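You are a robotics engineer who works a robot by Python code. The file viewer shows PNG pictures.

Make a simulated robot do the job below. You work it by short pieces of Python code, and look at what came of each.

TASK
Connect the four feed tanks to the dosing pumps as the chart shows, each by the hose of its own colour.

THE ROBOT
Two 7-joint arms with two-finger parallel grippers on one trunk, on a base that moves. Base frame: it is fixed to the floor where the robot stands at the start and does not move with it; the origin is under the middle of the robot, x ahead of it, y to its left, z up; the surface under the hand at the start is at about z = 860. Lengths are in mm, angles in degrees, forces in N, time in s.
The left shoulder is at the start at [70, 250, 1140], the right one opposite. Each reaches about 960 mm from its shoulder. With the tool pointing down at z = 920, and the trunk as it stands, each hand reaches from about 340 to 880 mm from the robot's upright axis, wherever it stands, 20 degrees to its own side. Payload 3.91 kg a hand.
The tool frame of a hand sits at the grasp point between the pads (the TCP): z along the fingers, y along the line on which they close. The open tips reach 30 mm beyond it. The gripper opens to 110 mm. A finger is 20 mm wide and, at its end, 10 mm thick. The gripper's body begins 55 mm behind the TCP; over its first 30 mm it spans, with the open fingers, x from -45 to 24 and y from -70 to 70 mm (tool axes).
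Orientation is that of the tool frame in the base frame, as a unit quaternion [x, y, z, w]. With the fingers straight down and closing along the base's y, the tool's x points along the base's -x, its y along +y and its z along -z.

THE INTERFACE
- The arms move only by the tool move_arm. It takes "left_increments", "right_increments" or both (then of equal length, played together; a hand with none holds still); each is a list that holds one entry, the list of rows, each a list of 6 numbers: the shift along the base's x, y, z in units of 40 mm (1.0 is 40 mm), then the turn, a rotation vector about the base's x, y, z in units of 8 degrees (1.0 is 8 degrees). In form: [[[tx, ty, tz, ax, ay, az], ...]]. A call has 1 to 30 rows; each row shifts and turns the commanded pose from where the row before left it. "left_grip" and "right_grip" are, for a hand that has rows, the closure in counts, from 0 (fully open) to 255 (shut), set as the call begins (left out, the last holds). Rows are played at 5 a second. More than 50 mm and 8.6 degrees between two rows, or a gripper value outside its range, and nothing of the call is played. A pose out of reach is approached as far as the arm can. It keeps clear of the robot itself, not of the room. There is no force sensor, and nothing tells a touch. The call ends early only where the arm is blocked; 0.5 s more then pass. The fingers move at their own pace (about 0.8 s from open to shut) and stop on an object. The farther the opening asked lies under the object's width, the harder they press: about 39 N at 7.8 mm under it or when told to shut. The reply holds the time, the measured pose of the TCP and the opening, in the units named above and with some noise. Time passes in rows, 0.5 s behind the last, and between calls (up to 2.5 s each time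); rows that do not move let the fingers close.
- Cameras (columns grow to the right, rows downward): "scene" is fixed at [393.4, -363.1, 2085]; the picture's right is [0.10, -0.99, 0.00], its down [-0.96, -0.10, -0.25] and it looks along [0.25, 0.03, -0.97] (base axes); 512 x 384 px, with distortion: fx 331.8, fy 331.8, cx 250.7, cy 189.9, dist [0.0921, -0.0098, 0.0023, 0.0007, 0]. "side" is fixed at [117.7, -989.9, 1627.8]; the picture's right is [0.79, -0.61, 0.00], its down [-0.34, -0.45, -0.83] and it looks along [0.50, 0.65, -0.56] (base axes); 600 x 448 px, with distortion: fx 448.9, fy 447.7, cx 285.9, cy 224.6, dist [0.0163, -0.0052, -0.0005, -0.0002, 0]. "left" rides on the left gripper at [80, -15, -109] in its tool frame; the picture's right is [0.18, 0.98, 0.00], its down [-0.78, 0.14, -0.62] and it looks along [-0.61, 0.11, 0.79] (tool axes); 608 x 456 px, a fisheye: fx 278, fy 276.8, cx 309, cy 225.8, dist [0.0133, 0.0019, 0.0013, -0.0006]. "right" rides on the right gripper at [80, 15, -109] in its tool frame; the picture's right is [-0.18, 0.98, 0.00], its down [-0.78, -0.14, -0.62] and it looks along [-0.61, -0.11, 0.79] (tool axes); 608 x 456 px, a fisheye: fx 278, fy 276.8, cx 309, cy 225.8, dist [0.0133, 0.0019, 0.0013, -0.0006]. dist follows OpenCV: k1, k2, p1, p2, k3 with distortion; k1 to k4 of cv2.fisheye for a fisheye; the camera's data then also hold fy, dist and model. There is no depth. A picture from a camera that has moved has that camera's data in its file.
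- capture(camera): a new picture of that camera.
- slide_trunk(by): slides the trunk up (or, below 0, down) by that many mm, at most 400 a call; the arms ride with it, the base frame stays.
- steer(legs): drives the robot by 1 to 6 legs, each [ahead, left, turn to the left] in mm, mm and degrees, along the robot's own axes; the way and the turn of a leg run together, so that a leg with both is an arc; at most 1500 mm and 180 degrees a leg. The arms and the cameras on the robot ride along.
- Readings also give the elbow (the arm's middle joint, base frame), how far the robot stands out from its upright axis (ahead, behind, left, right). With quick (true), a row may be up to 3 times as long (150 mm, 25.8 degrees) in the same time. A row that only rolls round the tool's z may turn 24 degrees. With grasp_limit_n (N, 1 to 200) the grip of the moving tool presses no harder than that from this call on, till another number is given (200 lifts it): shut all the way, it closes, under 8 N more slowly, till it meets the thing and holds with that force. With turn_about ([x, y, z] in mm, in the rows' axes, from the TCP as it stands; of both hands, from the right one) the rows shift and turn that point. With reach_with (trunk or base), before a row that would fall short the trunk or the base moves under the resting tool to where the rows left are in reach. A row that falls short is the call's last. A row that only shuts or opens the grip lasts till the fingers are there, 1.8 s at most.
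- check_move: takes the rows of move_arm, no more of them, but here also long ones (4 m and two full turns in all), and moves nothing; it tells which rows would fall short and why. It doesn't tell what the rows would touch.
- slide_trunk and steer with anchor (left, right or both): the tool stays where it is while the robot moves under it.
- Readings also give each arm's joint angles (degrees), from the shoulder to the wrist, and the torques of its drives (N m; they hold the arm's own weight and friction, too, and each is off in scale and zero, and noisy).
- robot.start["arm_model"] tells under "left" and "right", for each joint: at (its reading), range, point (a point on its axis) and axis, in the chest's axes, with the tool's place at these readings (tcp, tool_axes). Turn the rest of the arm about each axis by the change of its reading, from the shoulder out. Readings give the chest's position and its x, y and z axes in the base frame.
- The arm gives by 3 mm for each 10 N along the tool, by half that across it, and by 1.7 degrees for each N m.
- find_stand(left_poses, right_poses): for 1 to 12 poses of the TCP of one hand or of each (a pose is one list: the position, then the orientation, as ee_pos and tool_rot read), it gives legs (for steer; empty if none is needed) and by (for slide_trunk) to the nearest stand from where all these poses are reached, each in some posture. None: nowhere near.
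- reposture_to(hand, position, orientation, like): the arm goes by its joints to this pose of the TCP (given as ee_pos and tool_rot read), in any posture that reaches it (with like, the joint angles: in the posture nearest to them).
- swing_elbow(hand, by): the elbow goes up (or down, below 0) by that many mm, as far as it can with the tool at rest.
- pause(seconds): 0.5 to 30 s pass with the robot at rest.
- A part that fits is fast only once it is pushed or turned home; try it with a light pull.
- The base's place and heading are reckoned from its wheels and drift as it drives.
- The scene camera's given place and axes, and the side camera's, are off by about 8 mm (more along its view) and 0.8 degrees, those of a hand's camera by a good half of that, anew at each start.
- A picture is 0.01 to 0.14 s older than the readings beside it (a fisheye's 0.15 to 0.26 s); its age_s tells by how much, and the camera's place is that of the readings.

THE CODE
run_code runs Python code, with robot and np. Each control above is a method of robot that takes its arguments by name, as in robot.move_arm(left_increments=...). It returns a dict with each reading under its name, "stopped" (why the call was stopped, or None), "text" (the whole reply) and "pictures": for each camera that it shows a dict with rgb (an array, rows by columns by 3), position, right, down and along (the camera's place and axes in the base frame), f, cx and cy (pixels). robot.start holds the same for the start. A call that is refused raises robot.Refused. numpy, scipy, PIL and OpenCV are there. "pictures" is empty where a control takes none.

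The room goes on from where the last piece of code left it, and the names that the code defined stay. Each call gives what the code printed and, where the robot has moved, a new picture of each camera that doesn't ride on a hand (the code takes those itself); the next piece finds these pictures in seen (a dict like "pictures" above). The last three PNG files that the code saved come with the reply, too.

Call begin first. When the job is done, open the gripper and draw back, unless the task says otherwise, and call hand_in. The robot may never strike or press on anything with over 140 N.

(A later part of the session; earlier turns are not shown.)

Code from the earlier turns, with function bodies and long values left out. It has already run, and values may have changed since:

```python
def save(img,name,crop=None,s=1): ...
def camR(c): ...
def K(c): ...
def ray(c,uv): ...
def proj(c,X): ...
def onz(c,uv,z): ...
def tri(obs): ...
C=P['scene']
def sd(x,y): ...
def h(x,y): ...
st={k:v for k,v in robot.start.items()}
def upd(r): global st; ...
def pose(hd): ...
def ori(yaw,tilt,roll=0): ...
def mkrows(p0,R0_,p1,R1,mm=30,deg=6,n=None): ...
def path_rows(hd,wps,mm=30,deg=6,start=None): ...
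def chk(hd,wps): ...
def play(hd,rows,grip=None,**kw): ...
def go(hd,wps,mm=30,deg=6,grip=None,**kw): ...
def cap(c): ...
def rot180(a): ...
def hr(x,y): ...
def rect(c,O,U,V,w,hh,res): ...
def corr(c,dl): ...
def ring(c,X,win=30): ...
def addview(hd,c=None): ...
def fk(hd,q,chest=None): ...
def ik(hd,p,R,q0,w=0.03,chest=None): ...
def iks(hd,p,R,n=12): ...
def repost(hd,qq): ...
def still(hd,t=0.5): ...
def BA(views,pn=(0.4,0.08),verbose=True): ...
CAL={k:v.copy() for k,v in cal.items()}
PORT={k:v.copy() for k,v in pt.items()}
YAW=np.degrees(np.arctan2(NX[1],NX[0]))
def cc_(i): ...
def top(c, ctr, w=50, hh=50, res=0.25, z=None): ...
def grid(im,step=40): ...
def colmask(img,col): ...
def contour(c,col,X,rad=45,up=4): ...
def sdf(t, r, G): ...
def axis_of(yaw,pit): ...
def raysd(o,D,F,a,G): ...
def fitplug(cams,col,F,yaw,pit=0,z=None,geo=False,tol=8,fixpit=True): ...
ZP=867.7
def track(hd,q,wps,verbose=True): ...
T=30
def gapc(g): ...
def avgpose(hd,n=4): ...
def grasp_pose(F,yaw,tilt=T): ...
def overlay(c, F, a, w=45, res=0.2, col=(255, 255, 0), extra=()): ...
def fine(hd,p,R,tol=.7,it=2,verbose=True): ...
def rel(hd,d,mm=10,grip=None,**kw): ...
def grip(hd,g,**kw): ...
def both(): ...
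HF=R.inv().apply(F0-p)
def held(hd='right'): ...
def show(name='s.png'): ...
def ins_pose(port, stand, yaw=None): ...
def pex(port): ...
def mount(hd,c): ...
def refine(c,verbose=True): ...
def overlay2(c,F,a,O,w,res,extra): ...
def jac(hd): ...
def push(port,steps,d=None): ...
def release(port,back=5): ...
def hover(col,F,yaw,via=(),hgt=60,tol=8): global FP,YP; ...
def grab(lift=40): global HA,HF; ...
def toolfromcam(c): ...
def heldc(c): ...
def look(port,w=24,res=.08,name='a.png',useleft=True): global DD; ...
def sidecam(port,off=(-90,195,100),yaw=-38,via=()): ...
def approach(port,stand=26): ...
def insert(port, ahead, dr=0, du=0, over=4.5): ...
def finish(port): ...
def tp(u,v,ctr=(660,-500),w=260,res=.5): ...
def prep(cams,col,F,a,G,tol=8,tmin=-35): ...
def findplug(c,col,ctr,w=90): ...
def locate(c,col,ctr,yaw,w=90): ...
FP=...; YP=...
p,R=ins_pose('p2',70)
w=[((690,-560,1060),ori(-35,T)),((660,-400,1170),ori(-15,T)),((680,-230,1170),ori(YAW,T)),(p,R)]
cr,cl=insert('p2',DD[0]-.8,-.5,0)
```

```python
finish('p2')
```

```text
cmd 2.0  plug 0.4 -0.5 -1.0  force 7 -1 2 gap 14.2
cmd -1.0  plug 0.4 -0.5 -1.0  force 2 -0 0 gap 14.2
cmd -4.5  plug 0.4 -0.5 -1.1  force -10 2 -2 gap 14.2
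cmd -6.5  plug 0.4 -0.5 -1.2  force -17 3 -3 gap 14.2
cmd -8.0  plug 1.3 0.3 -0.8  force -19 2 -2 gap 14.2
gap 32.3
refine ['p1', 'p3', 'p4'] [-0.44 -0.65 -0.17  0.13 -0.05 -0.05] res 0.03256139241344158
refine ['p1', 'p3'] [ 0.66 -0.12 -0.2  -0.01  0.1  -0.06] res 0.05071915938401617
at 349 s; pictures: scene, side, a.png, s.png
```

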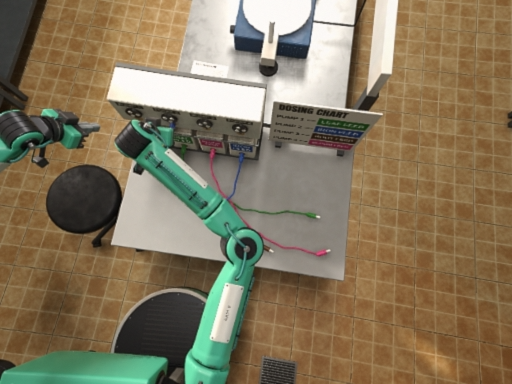

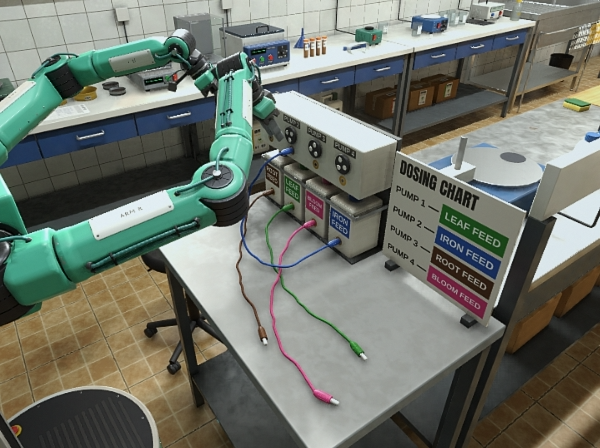

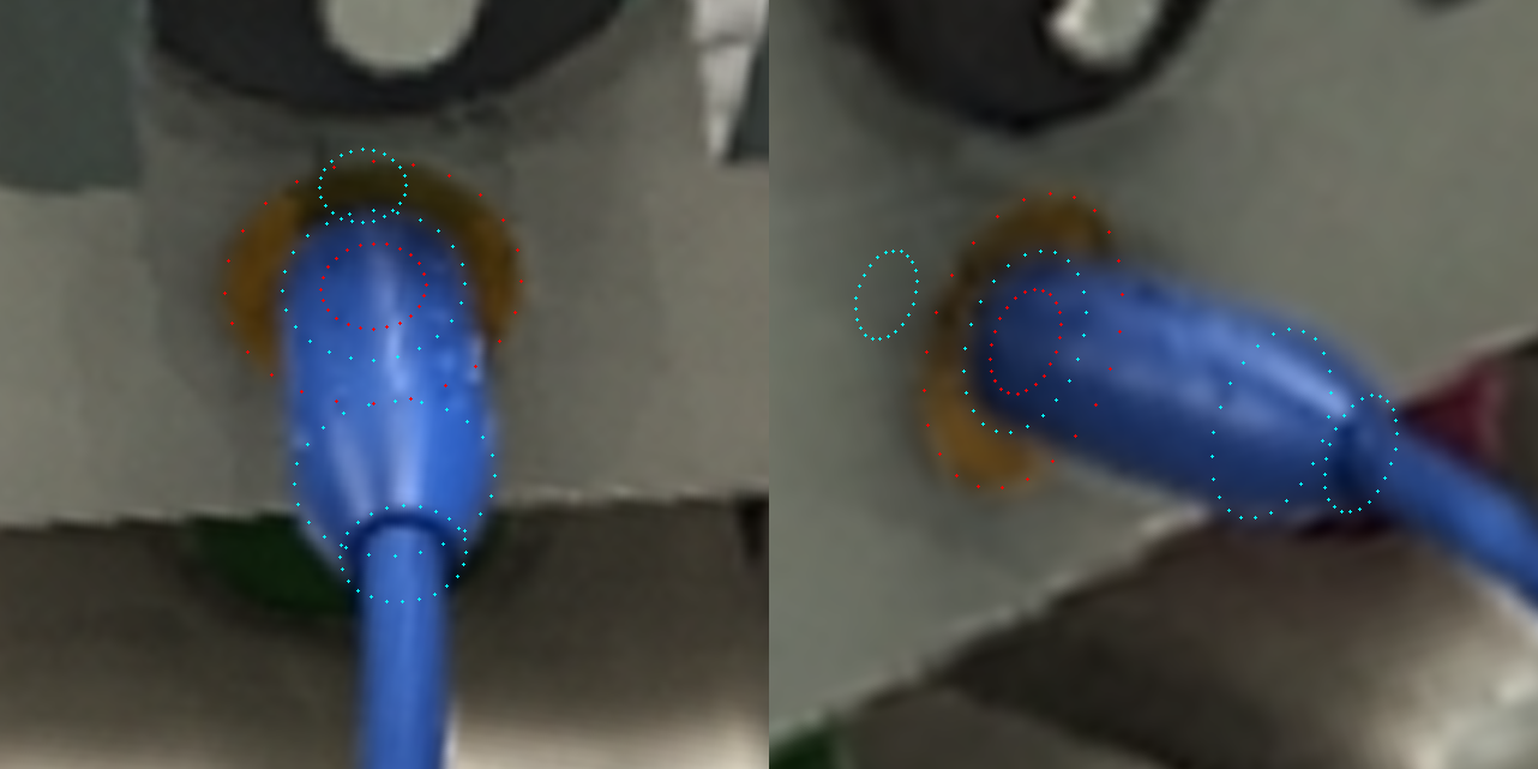

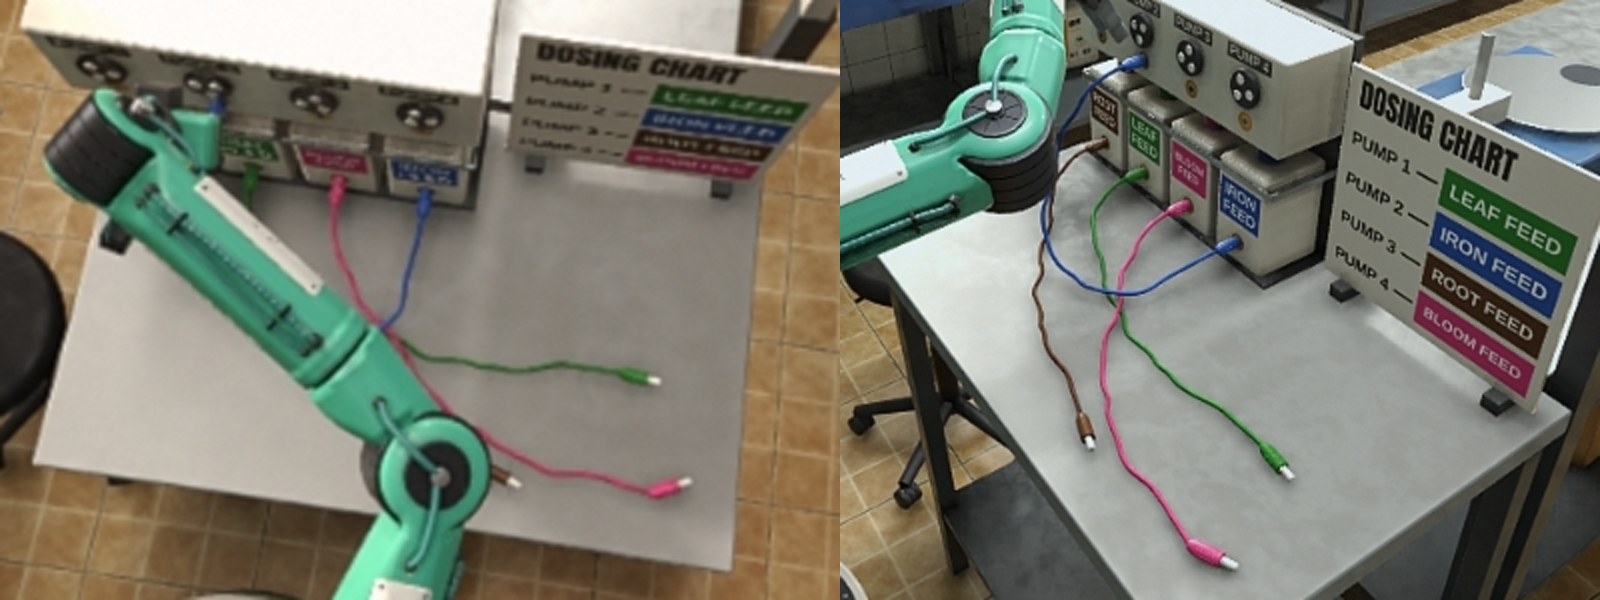

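```python
hover('pink',(492,-630,ZP),-68,via=[((700,-150,1200),ori(-5,T)),((580,-470,1150),ori(-40,T)),((490,-590,1000),ori(-65,T))],tol=12)
c=corr(cap('right'),CAL['right']); o=locate(c,'pink',FP[:2],YP); print(o)
save(overlay(c,o[0],axis_of(o[1],0)),'a.png',None,1.5)
```

```text
right at [ 480.  -604.9  950.6] err [-1.51 -0.86 -1.4 ] rot err [ 0.16  0.24 -0.12] gap 30.9
[ 493.68 -621.2   867.7   -67.86    0.  ] 0.20390831453867989 [107] [73.0, 89.0, -76.1, 113.3, 58.6, -88.8, 93.5]
(array([ 493.65, -621.15,  867.7 ]), np.float64(-67.86352000576923), np.float64(0.22029680084211023), [108], 355.3)
at 355 s; pictures: scene, side, b.png, a.png
```

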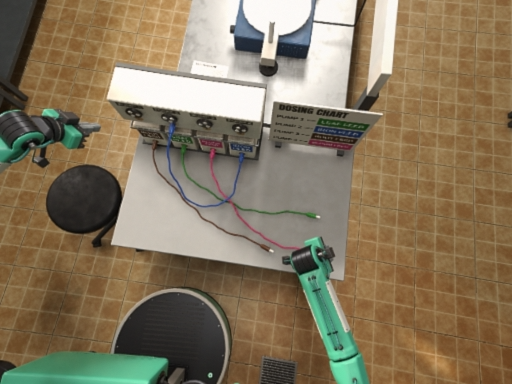

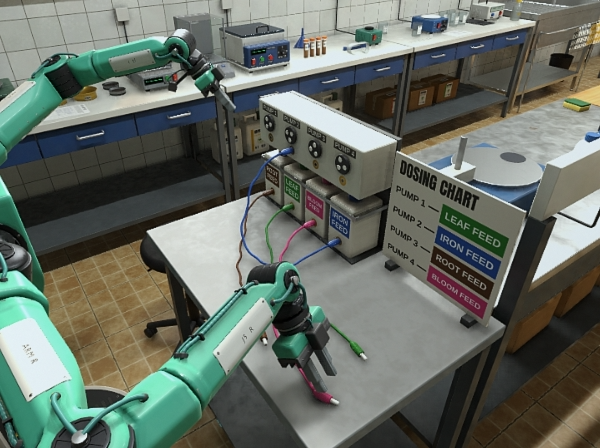

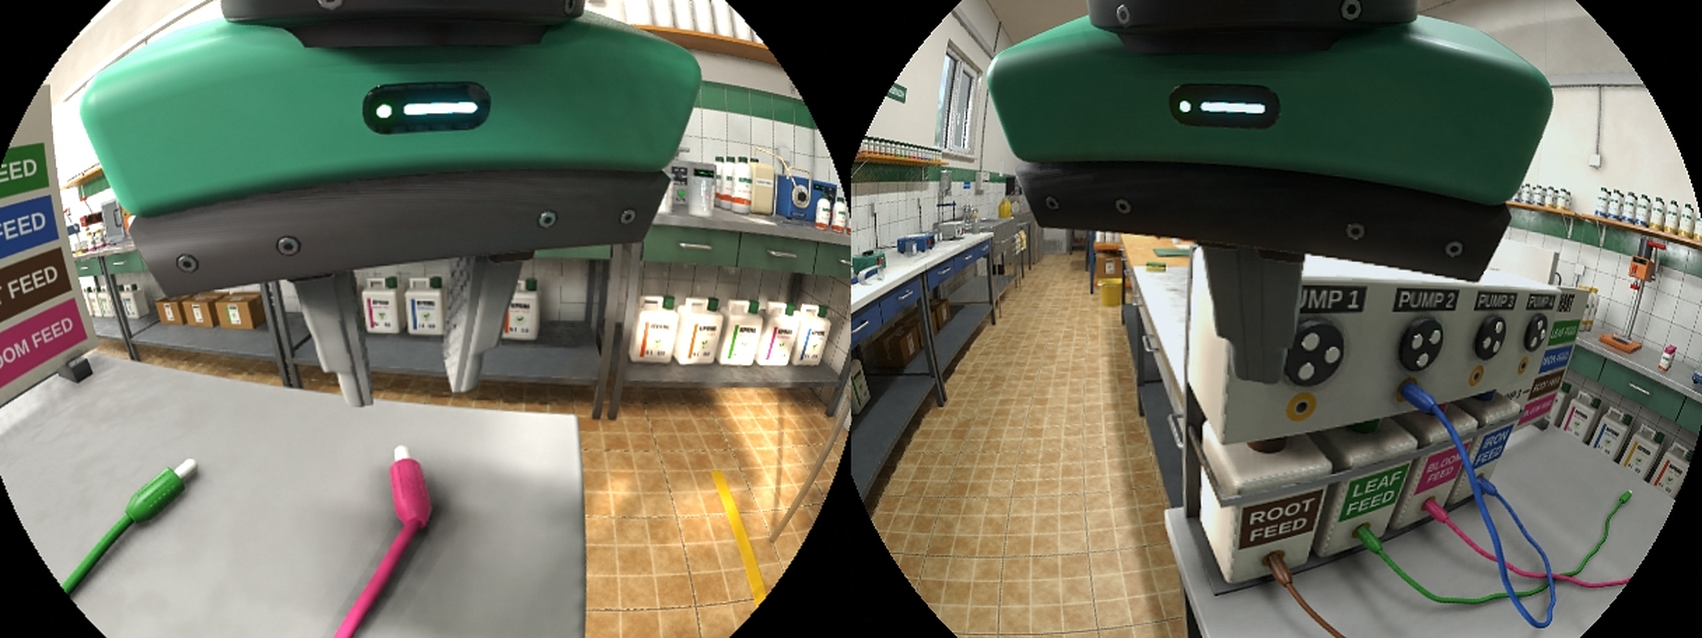

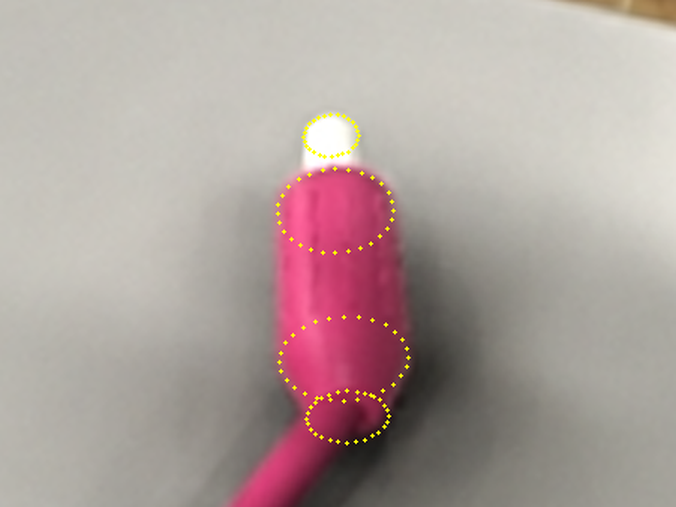

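```python
FP=o[0]+axis_of(o[1],0)*.3; YP=o[1]
grab(); HF[1]=0; print(st['right_joint angles'])
p,R=ins_pose('p4',70)
w=[((530,-560,1020),ori(-50,T)),((630,-430,1110),ori(-20,T)),(p,R)]
t=chk('right',w); print(t)
if 'every' in t and st['right_finger_gap']>13:
    go('right',w,mm=20,deg=5); still('right'); show(); print(st['right_joint angles'],st['right_finger_gap'])
```

```text
right at [ 482.4 -594.7  907.3] err [-0.81  0.79  0.3 ] rot err [ 0.12 -0.1   0.09] gap 30.9
  fine right [ 482.4 -594.8  907.7] left over [ 0.81 -0.69 -0.7 ] [-0.12  0.1  -0.09] it 0
  fine right [ 482.9 -595.8  892.3] left over [ 0.31  0.31 -0.3 ] [-0.12  0.1  -0.09] it 0
gap 14.0
HF [-11.89   0.5   34.95]
gap 14.0
[70.0, 87.9, -75.8, 113.5, 57.0, -87.0, 95.6]
every row is in reach
right at [ 726.7 -284.4 1113.1] err [-0.27  0.9   0.93] rot err [-0.06 -0.38 -0.24] gap 14.0
[92.0, 44.5, -72.0, 90.3, 68.6, -88.7, 46.4] 14.0
at 367 s; pictures: scene, side, a.png, s.png
```

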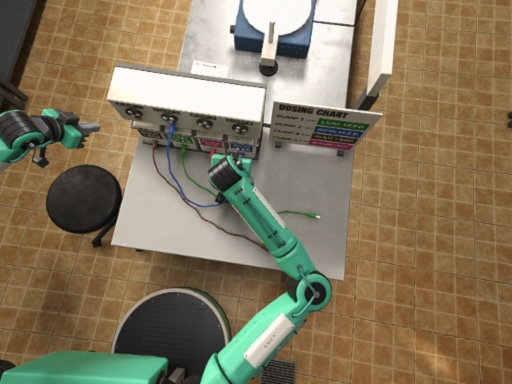

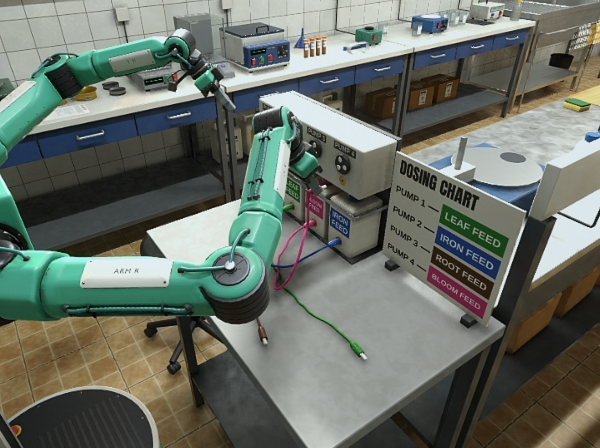

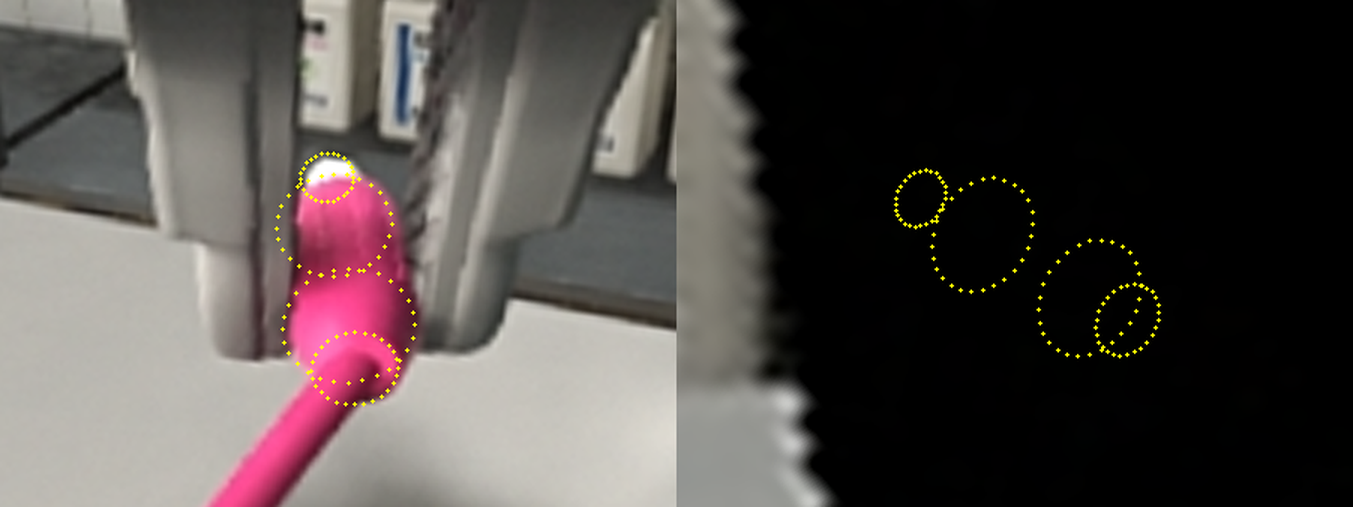

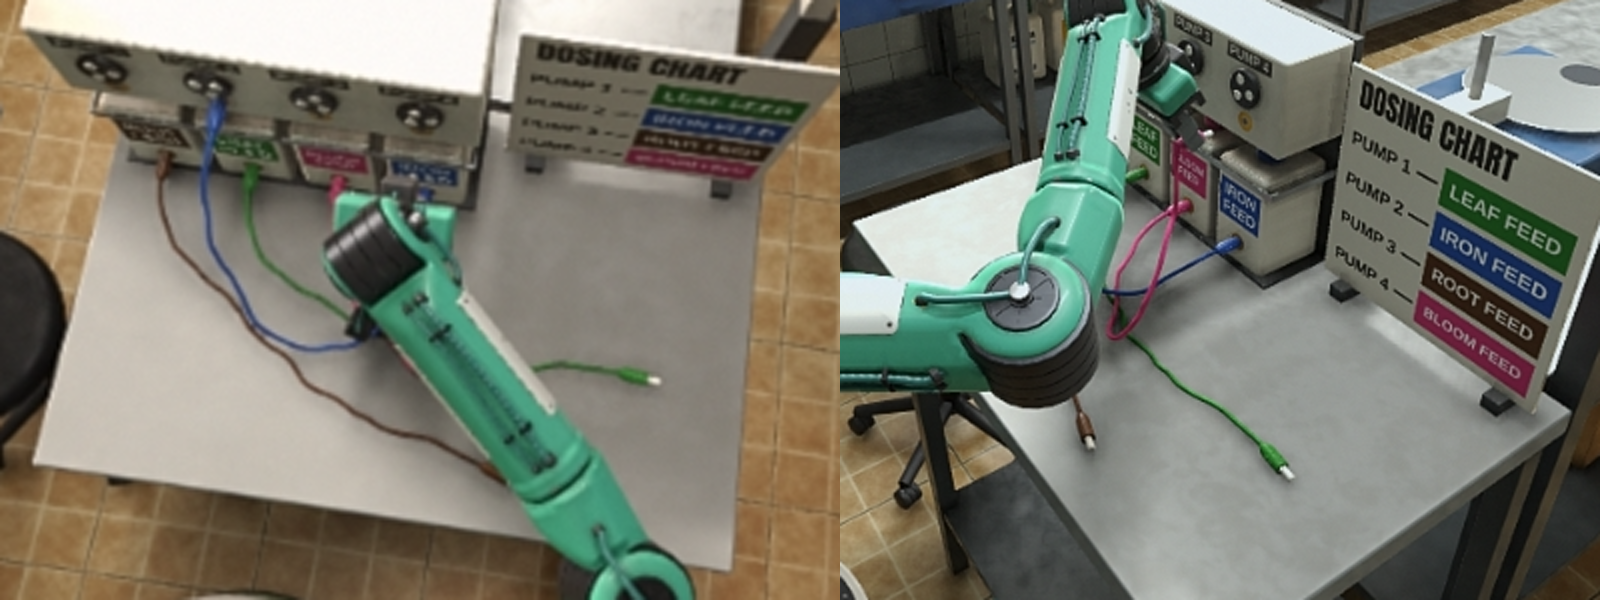

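```python
approach('p4'); sidecam('p4',off=(-90,205,105),yaw=-40,via=[((735,60,1200),ori(-38,35))])
cr,cl=look('p4')
save(np.hstack([rot180(cr['rgb']),rot180(cl['rgb'])]),'b.png',None,1.4)
```

```text
right at [ 755.3 -287.4 1112.7] err [-0.62 -0.3   0.53] rot err [ 0.07  0.2  -0.22] gap 14.0
left at [ 734.3  -82.2 1193.3] err [-0.25  4.18  0.45] rot err [ 0.06 -0.19 -0.05] gap 0.0
refine ['p3'] [ 0.14 -0.25 -0.12  0.04  0.03 -0.02] res 0.00858872465659033
refine ['p1', 'p3', 'p4'] [-0.17 -0.21  0.95  0.03 -0.09  0.04] res 0.07651937420999388
by readings (ahead,right,up) -24.6 0.1 -1.6 gap 14.0
TIP by camera (ahead,right,up) [-9.01  0.75 -2.65] axis right/up deg [-0.18  0.15]
at 373 s; pictures: scene, side, a.png, b.png
```

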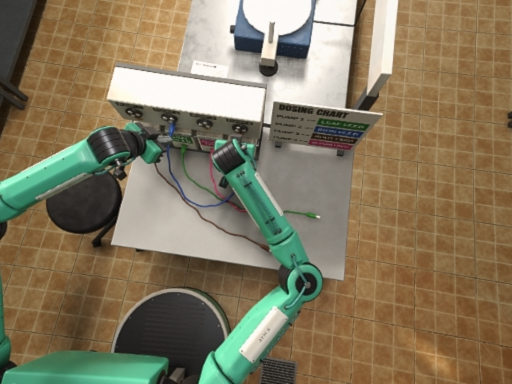

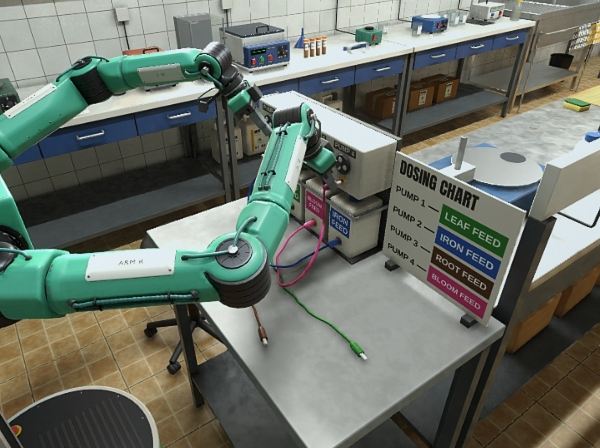

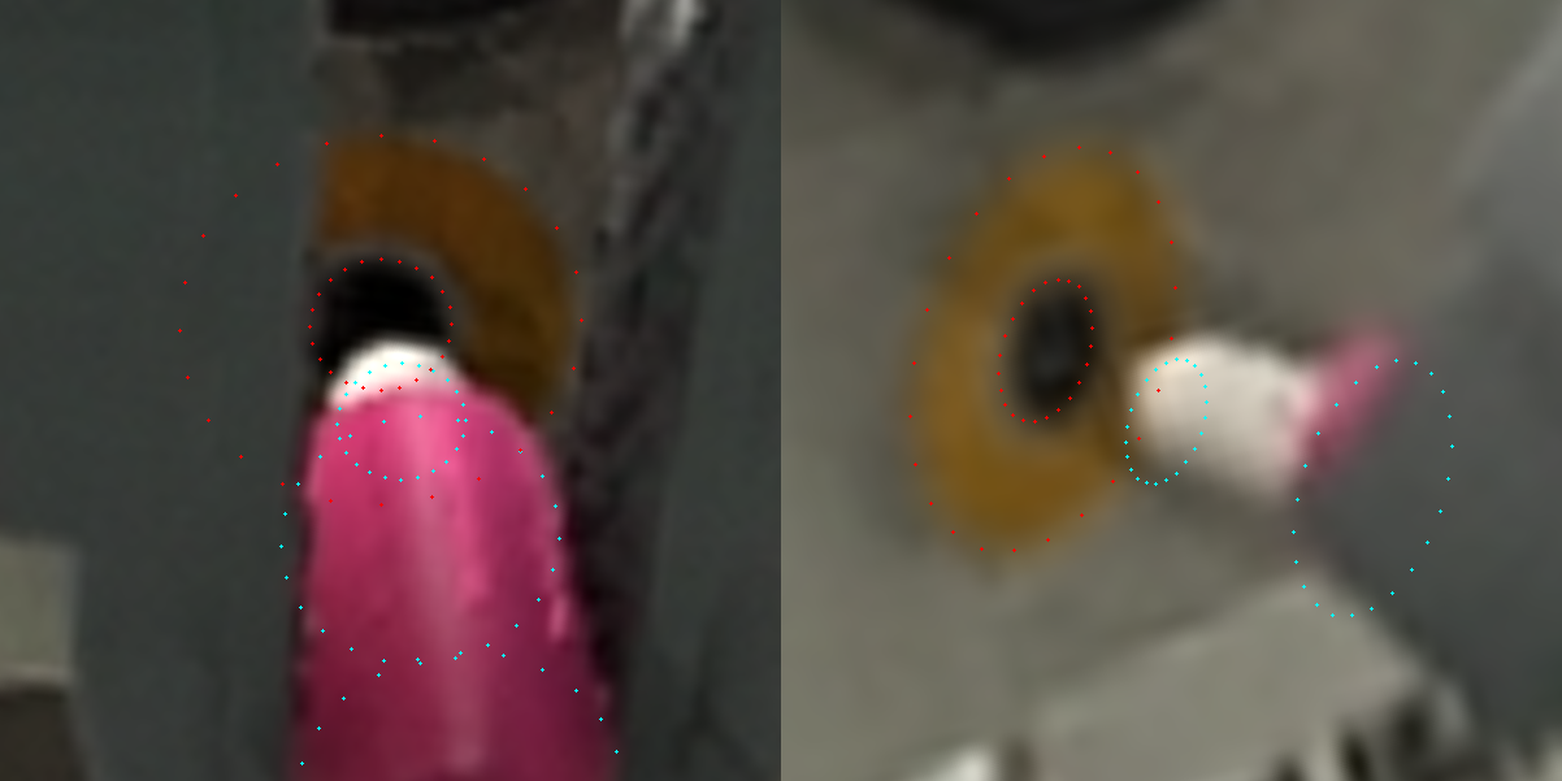

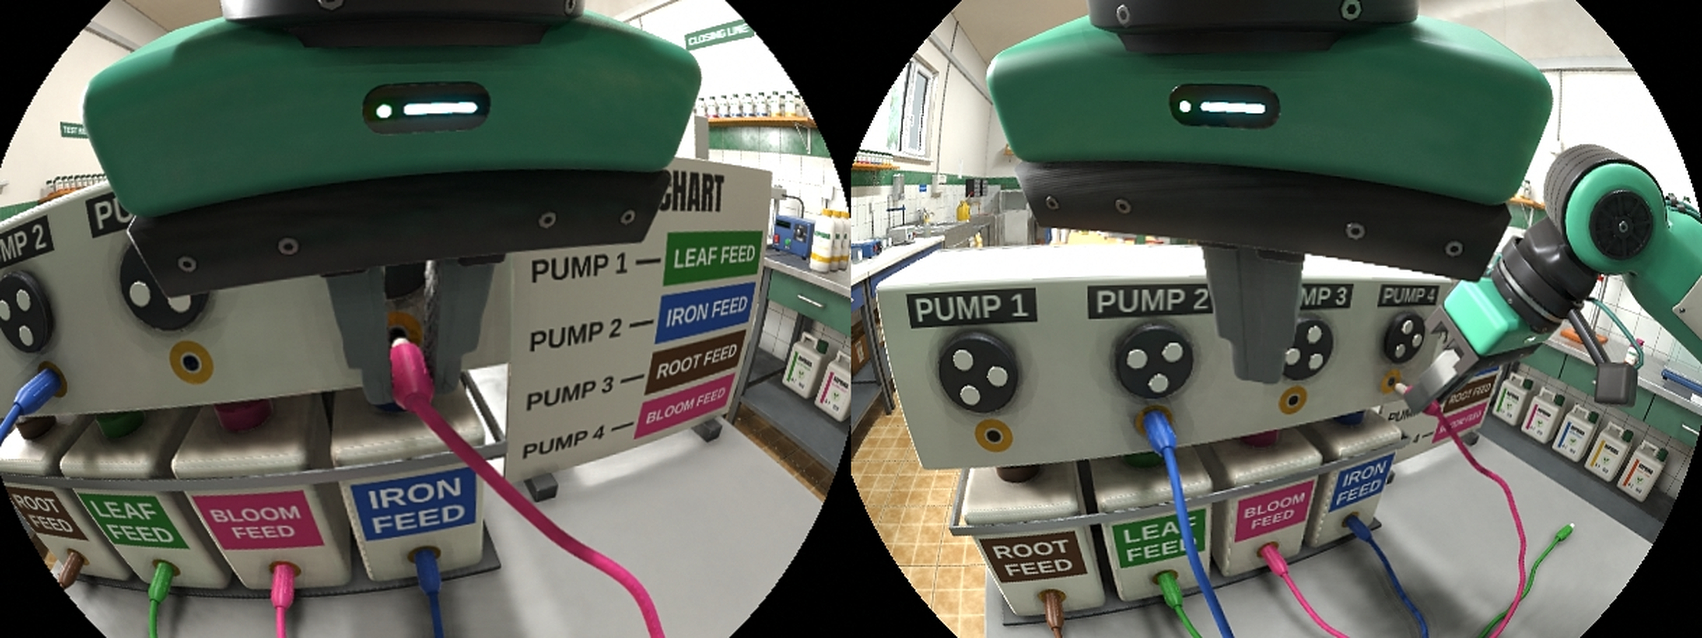

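```python
cr,cl=insert('p4',DD[0],-.7,1.3)
```

```text
cmd -16.0  plug -18.0 1.0 -0.2  force -1 0 0 gap 14.0
cmd -13.0  plug -14.6 0.2 -1.3  force 3 1 1 gap 14.0
cmd -10.0  plug -13.3 -0.4 -0.1  force 4 2 3 gap 14.0
cmd -7.0  plug -8.3 -1.0 0.2  force 5 2 1 gap 14.0
cmd -4.5  plug -6.7 -0.1 0.4  force 5 3 3 gap 14.0
cmd -2.0  plug -6.7 0.5 -0.7  force 9 3 2 gap 14.0
cmd 0.0  plug -6.4 -1.2 1.2  force 12 2 3 gap 14.0
cmd 2.0  plug -2.0 -1.1 0.0  force 8 0 2 gap 14.0
cmd 4.5  plug -1.4 -1.2 -1.2  force 12 0 3 gap 14.0
refine ['p3'] [-0.92 -0.2   0.62  0.01 -0.18 -0.04] res 0.03606145936015537
refine ['p1', 'p3'] [ 0.15 -0.33  0.23  0.06  0.03 -0.01] res 0.024596394890124888
by readings (ahead,right,up) -1.4 -1.2 -1.2 gap 14.0
TIP by camera (ahead,right,up) [13.29  0.56 -0.75] axis right/up deg [-0.18 -0.51]
at 380 s; pictures: scene, side, a.png
```

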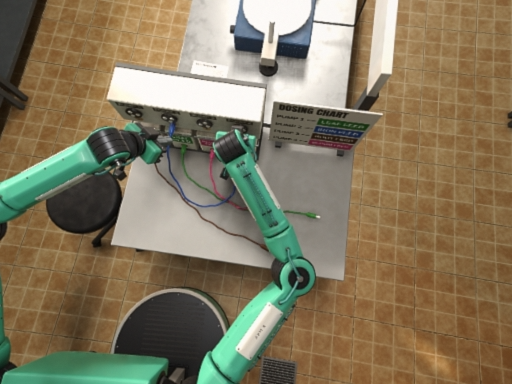

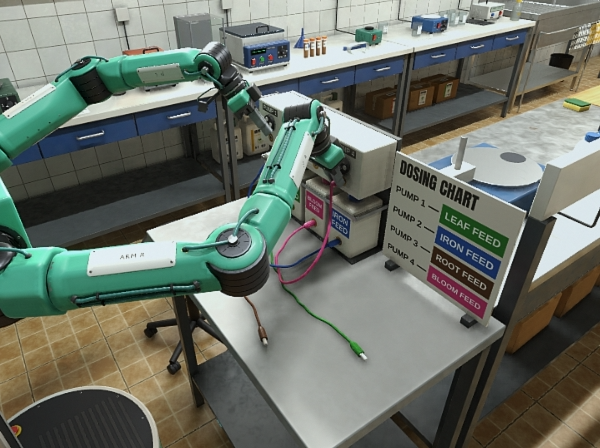

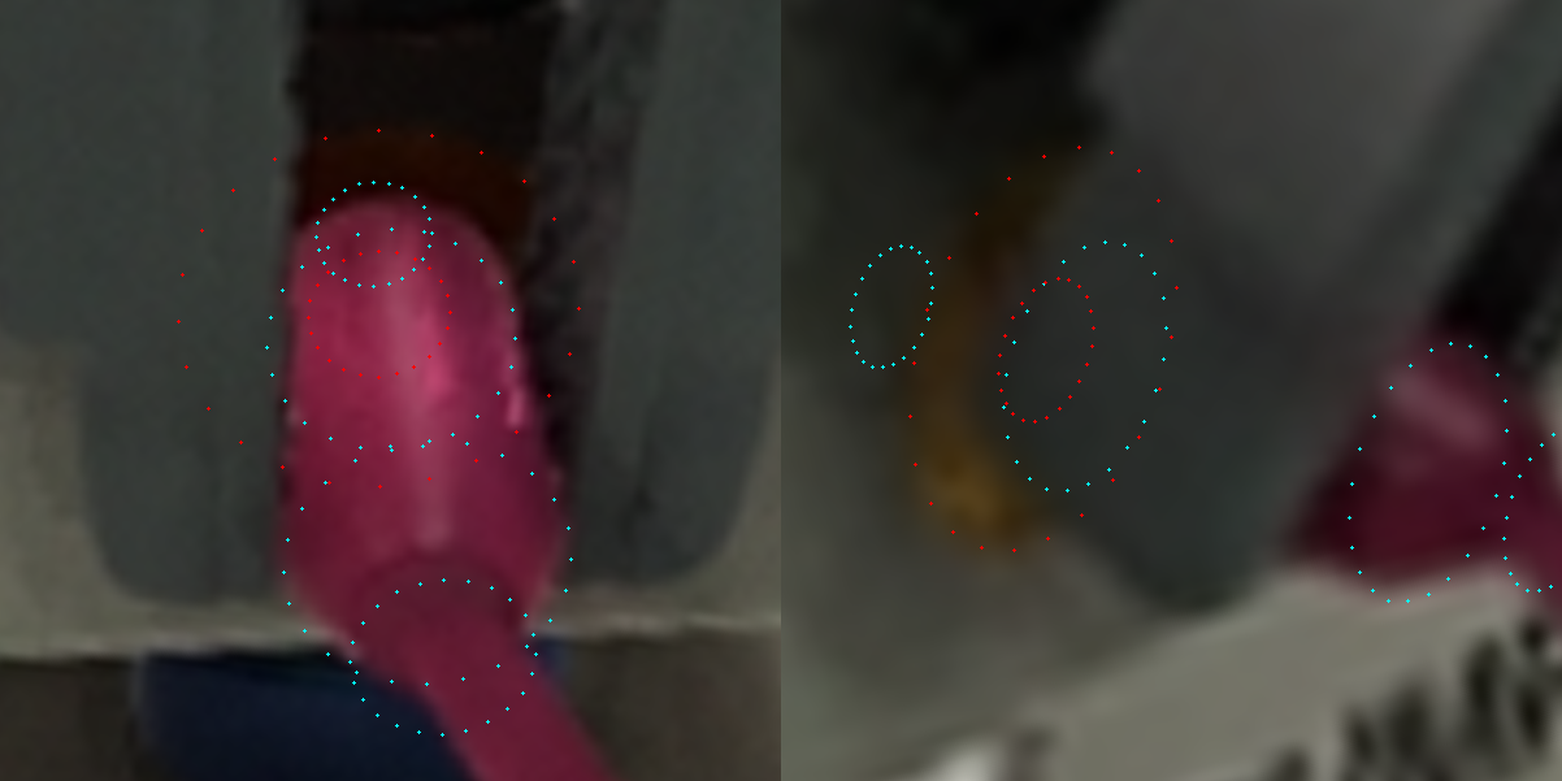

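```python
push('p4',[2,2,-4,-4,-2,-1.5])
```

```text
cmd 2.0  plug -1.4 -1.0 -1.2  force 6 1 0 gap 14.0
cmd 4.0  plug -1.4 -1.0 -1.2  force 12 0 4 gap 14.0
cmd 0.0  plug -1.4 -1.0 -1.2  force 2 1 1 gap 14.0
cmd -4.0  plug -1.4 -1.0 -1.3  force -9 1 -2 gap 14.0
cmd -6.0  plug -1.4 -1.1 -1.3  force -13 2 -2 gap 14.0
cmd -7.5  plug -1.3 -0.8 0.6  force -19 3 -3 gap 14.0
at 383 s; pictures: scene, side
```

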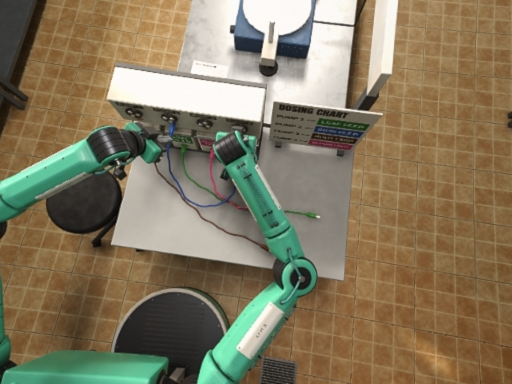

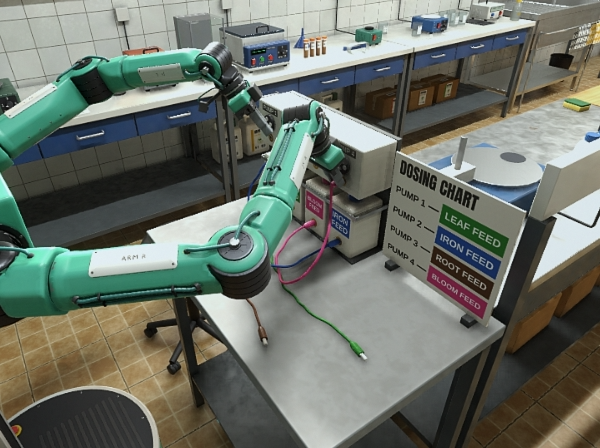

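```python
cr,cl=release('p4',back=3.5); show()
```

```text
gap 32.4
refine ['p3'] [-0.21  0.09  0.15 -0.02 -0.05 -0.  ] res 0.010373835926657193
refine ['p1', 'p3'] [ 0.14 -0.1  -0.24  0.    0.07 -0.06] res 0.021165415132088583
at 388 s; pictures: scene, side, a.png, s.png
```

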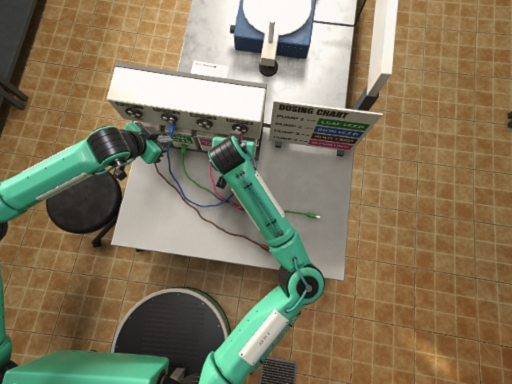

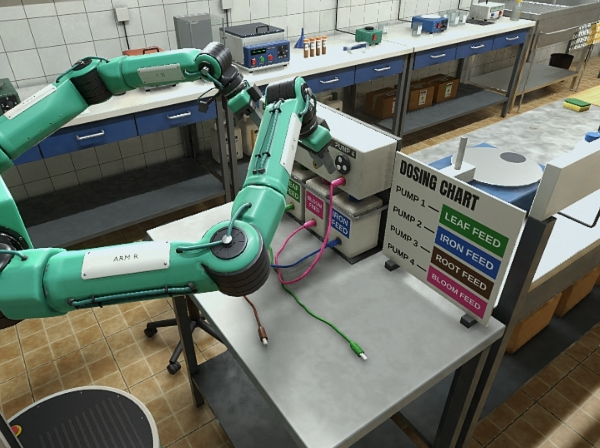

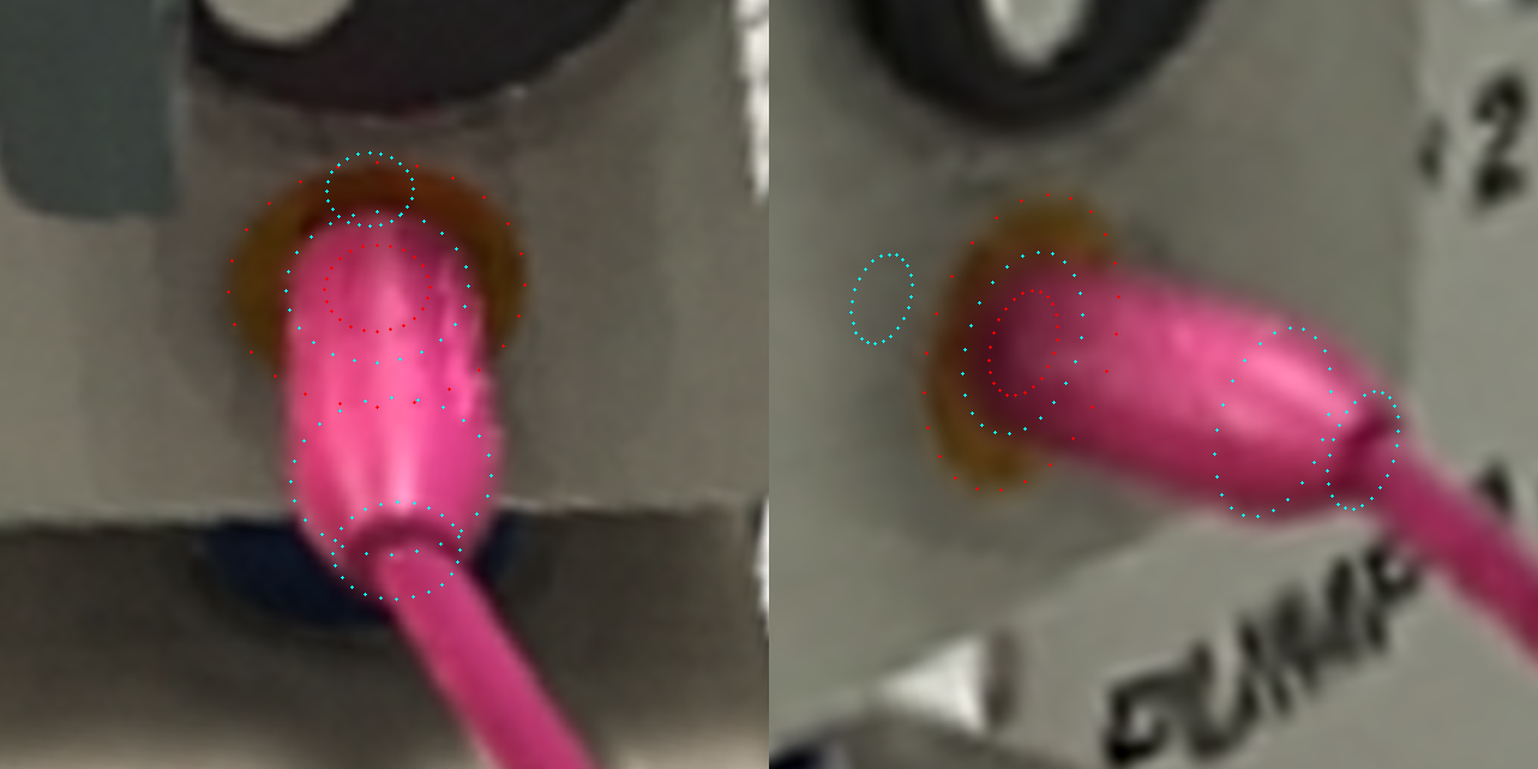

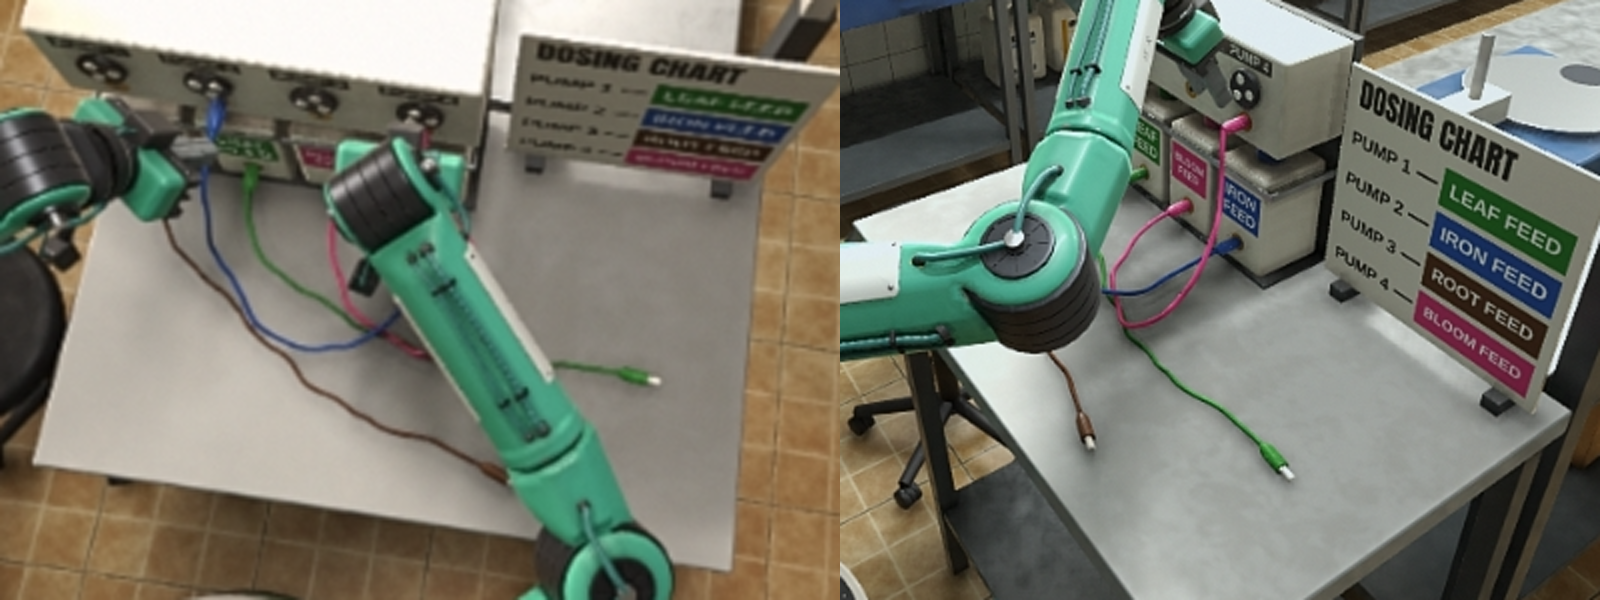

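```python
go('left',[((735,60,1200),ori(-38,35)),((700,220,1200),ori(-35,35))])
w=[((660,-380,1180),ori(-15,T)),((520,-430,1100),ori(-50,10))]
print(chk('right',w)); go('right',w,grip=gapc(60)); still('right'); print(st['right_joint angles'])
c=corr(cap('right'),CAL['right'])
save(rot180(c['rgb']),'b.png',None,1.5)
save(grid(top(c,(540,-420,ZP),200,200,.5),100),'s.png')
print(onz(C,(265,247),ZP))
```

```text
left at [ 697.3  218.5 1198.2] err [-2.7 -1.5 -1.8] rot err [-0.38  0.07 -0.16] gap 0.0
every row is in reach
right at [ 519.2 -430.9 1095.8] err [-0.8 -0.9 -4.2] rot err [-0.09  0.18  0.25] gap 60.6
[93.1, 70.1, -70.5, 109.9, 88.4, -110.6, 87.7]
[ 501.51 -404.04  867.7 ]
at 394 s; pictures: scene, side, b.png, s.png
```

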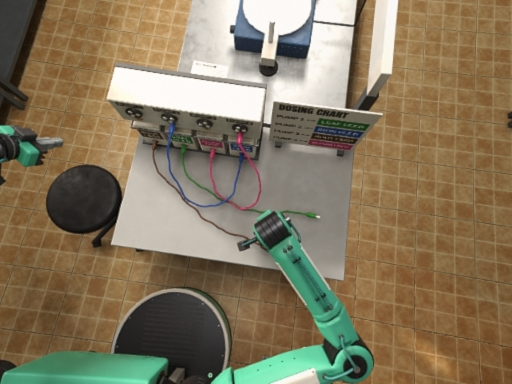

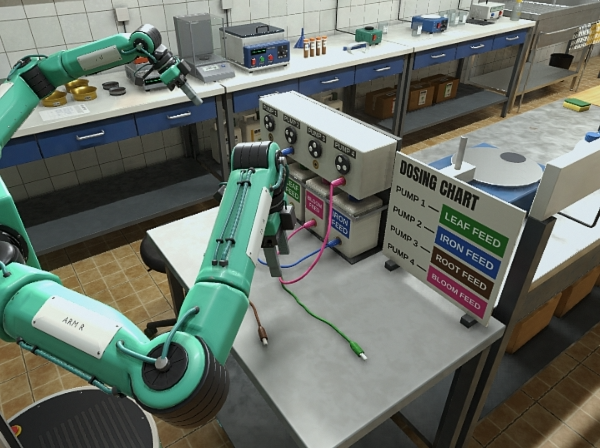

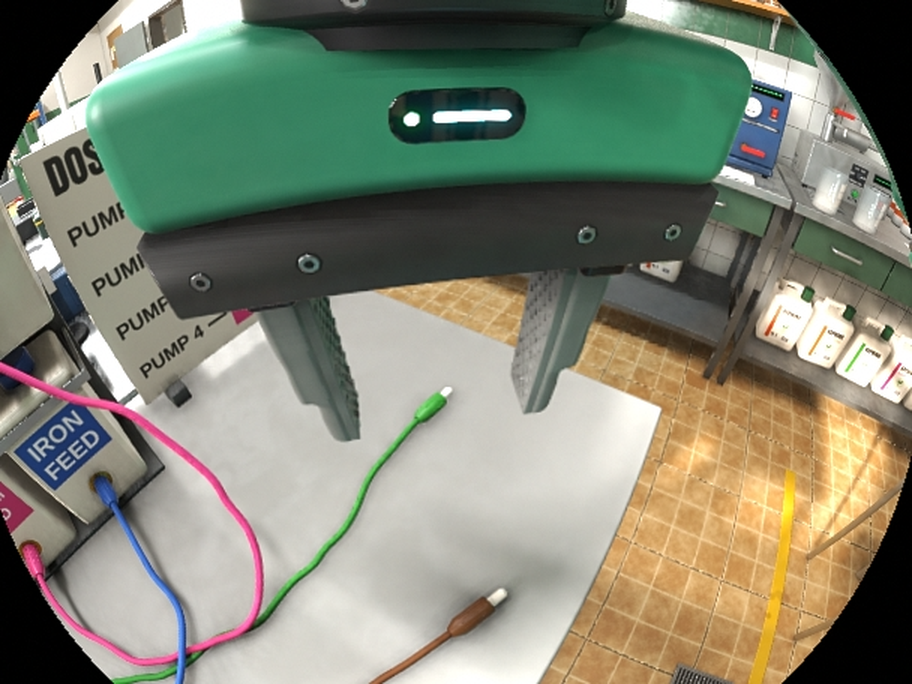

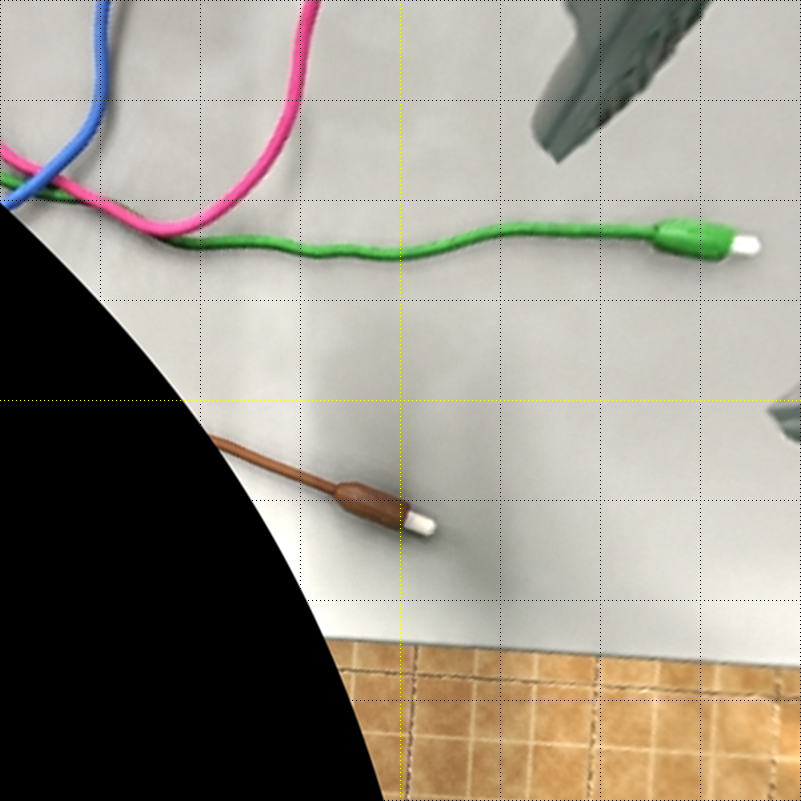

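```python
o=locate(c,'brown',(486,-408),-111,w=50); print(o); og=locate(c,'green',(620,-570),-98,w=50); print(og)
p,R=grasp_pose(o[0],o[1])
via=[((500,-420,1020),ori(-85,22))]
print(chk('right',via+[(p+[0,0,60],R),(p,R)]))
hover('brown',o[0],o[1],via=via)
c=corr(cap('right'),CAL['right']); save(overlay(c,FP,axis_of(YP,0)),'a.png',None,1.5)
```

```text
(array([ 482.26, -421.39,  867.7 ]), np.float64(-110.9287676502859), np.float64(0.7441851539649065), [64], 393.6)
(array([ 618.07, -581.45,  867.7 ]), np.float64(-99.3759702337689), np.float64(0.20740305116488056), [46], 393.6)
every row is in reach
right at [ 492.4 -392.4  955.2] err [0.14 2.84 3.2 ] rot err [-0.29 -0.1  -0.12] gap 30.3
[ 480.7  -421.15  867.7  -112.6    -0.  ] 0.5395883945053161 [97] [103.7, 59.1, -109.2, 113.6, 84.7, -109.3, 163.5]
at 398 s; pictures: scene, side, b.png, a.png
```

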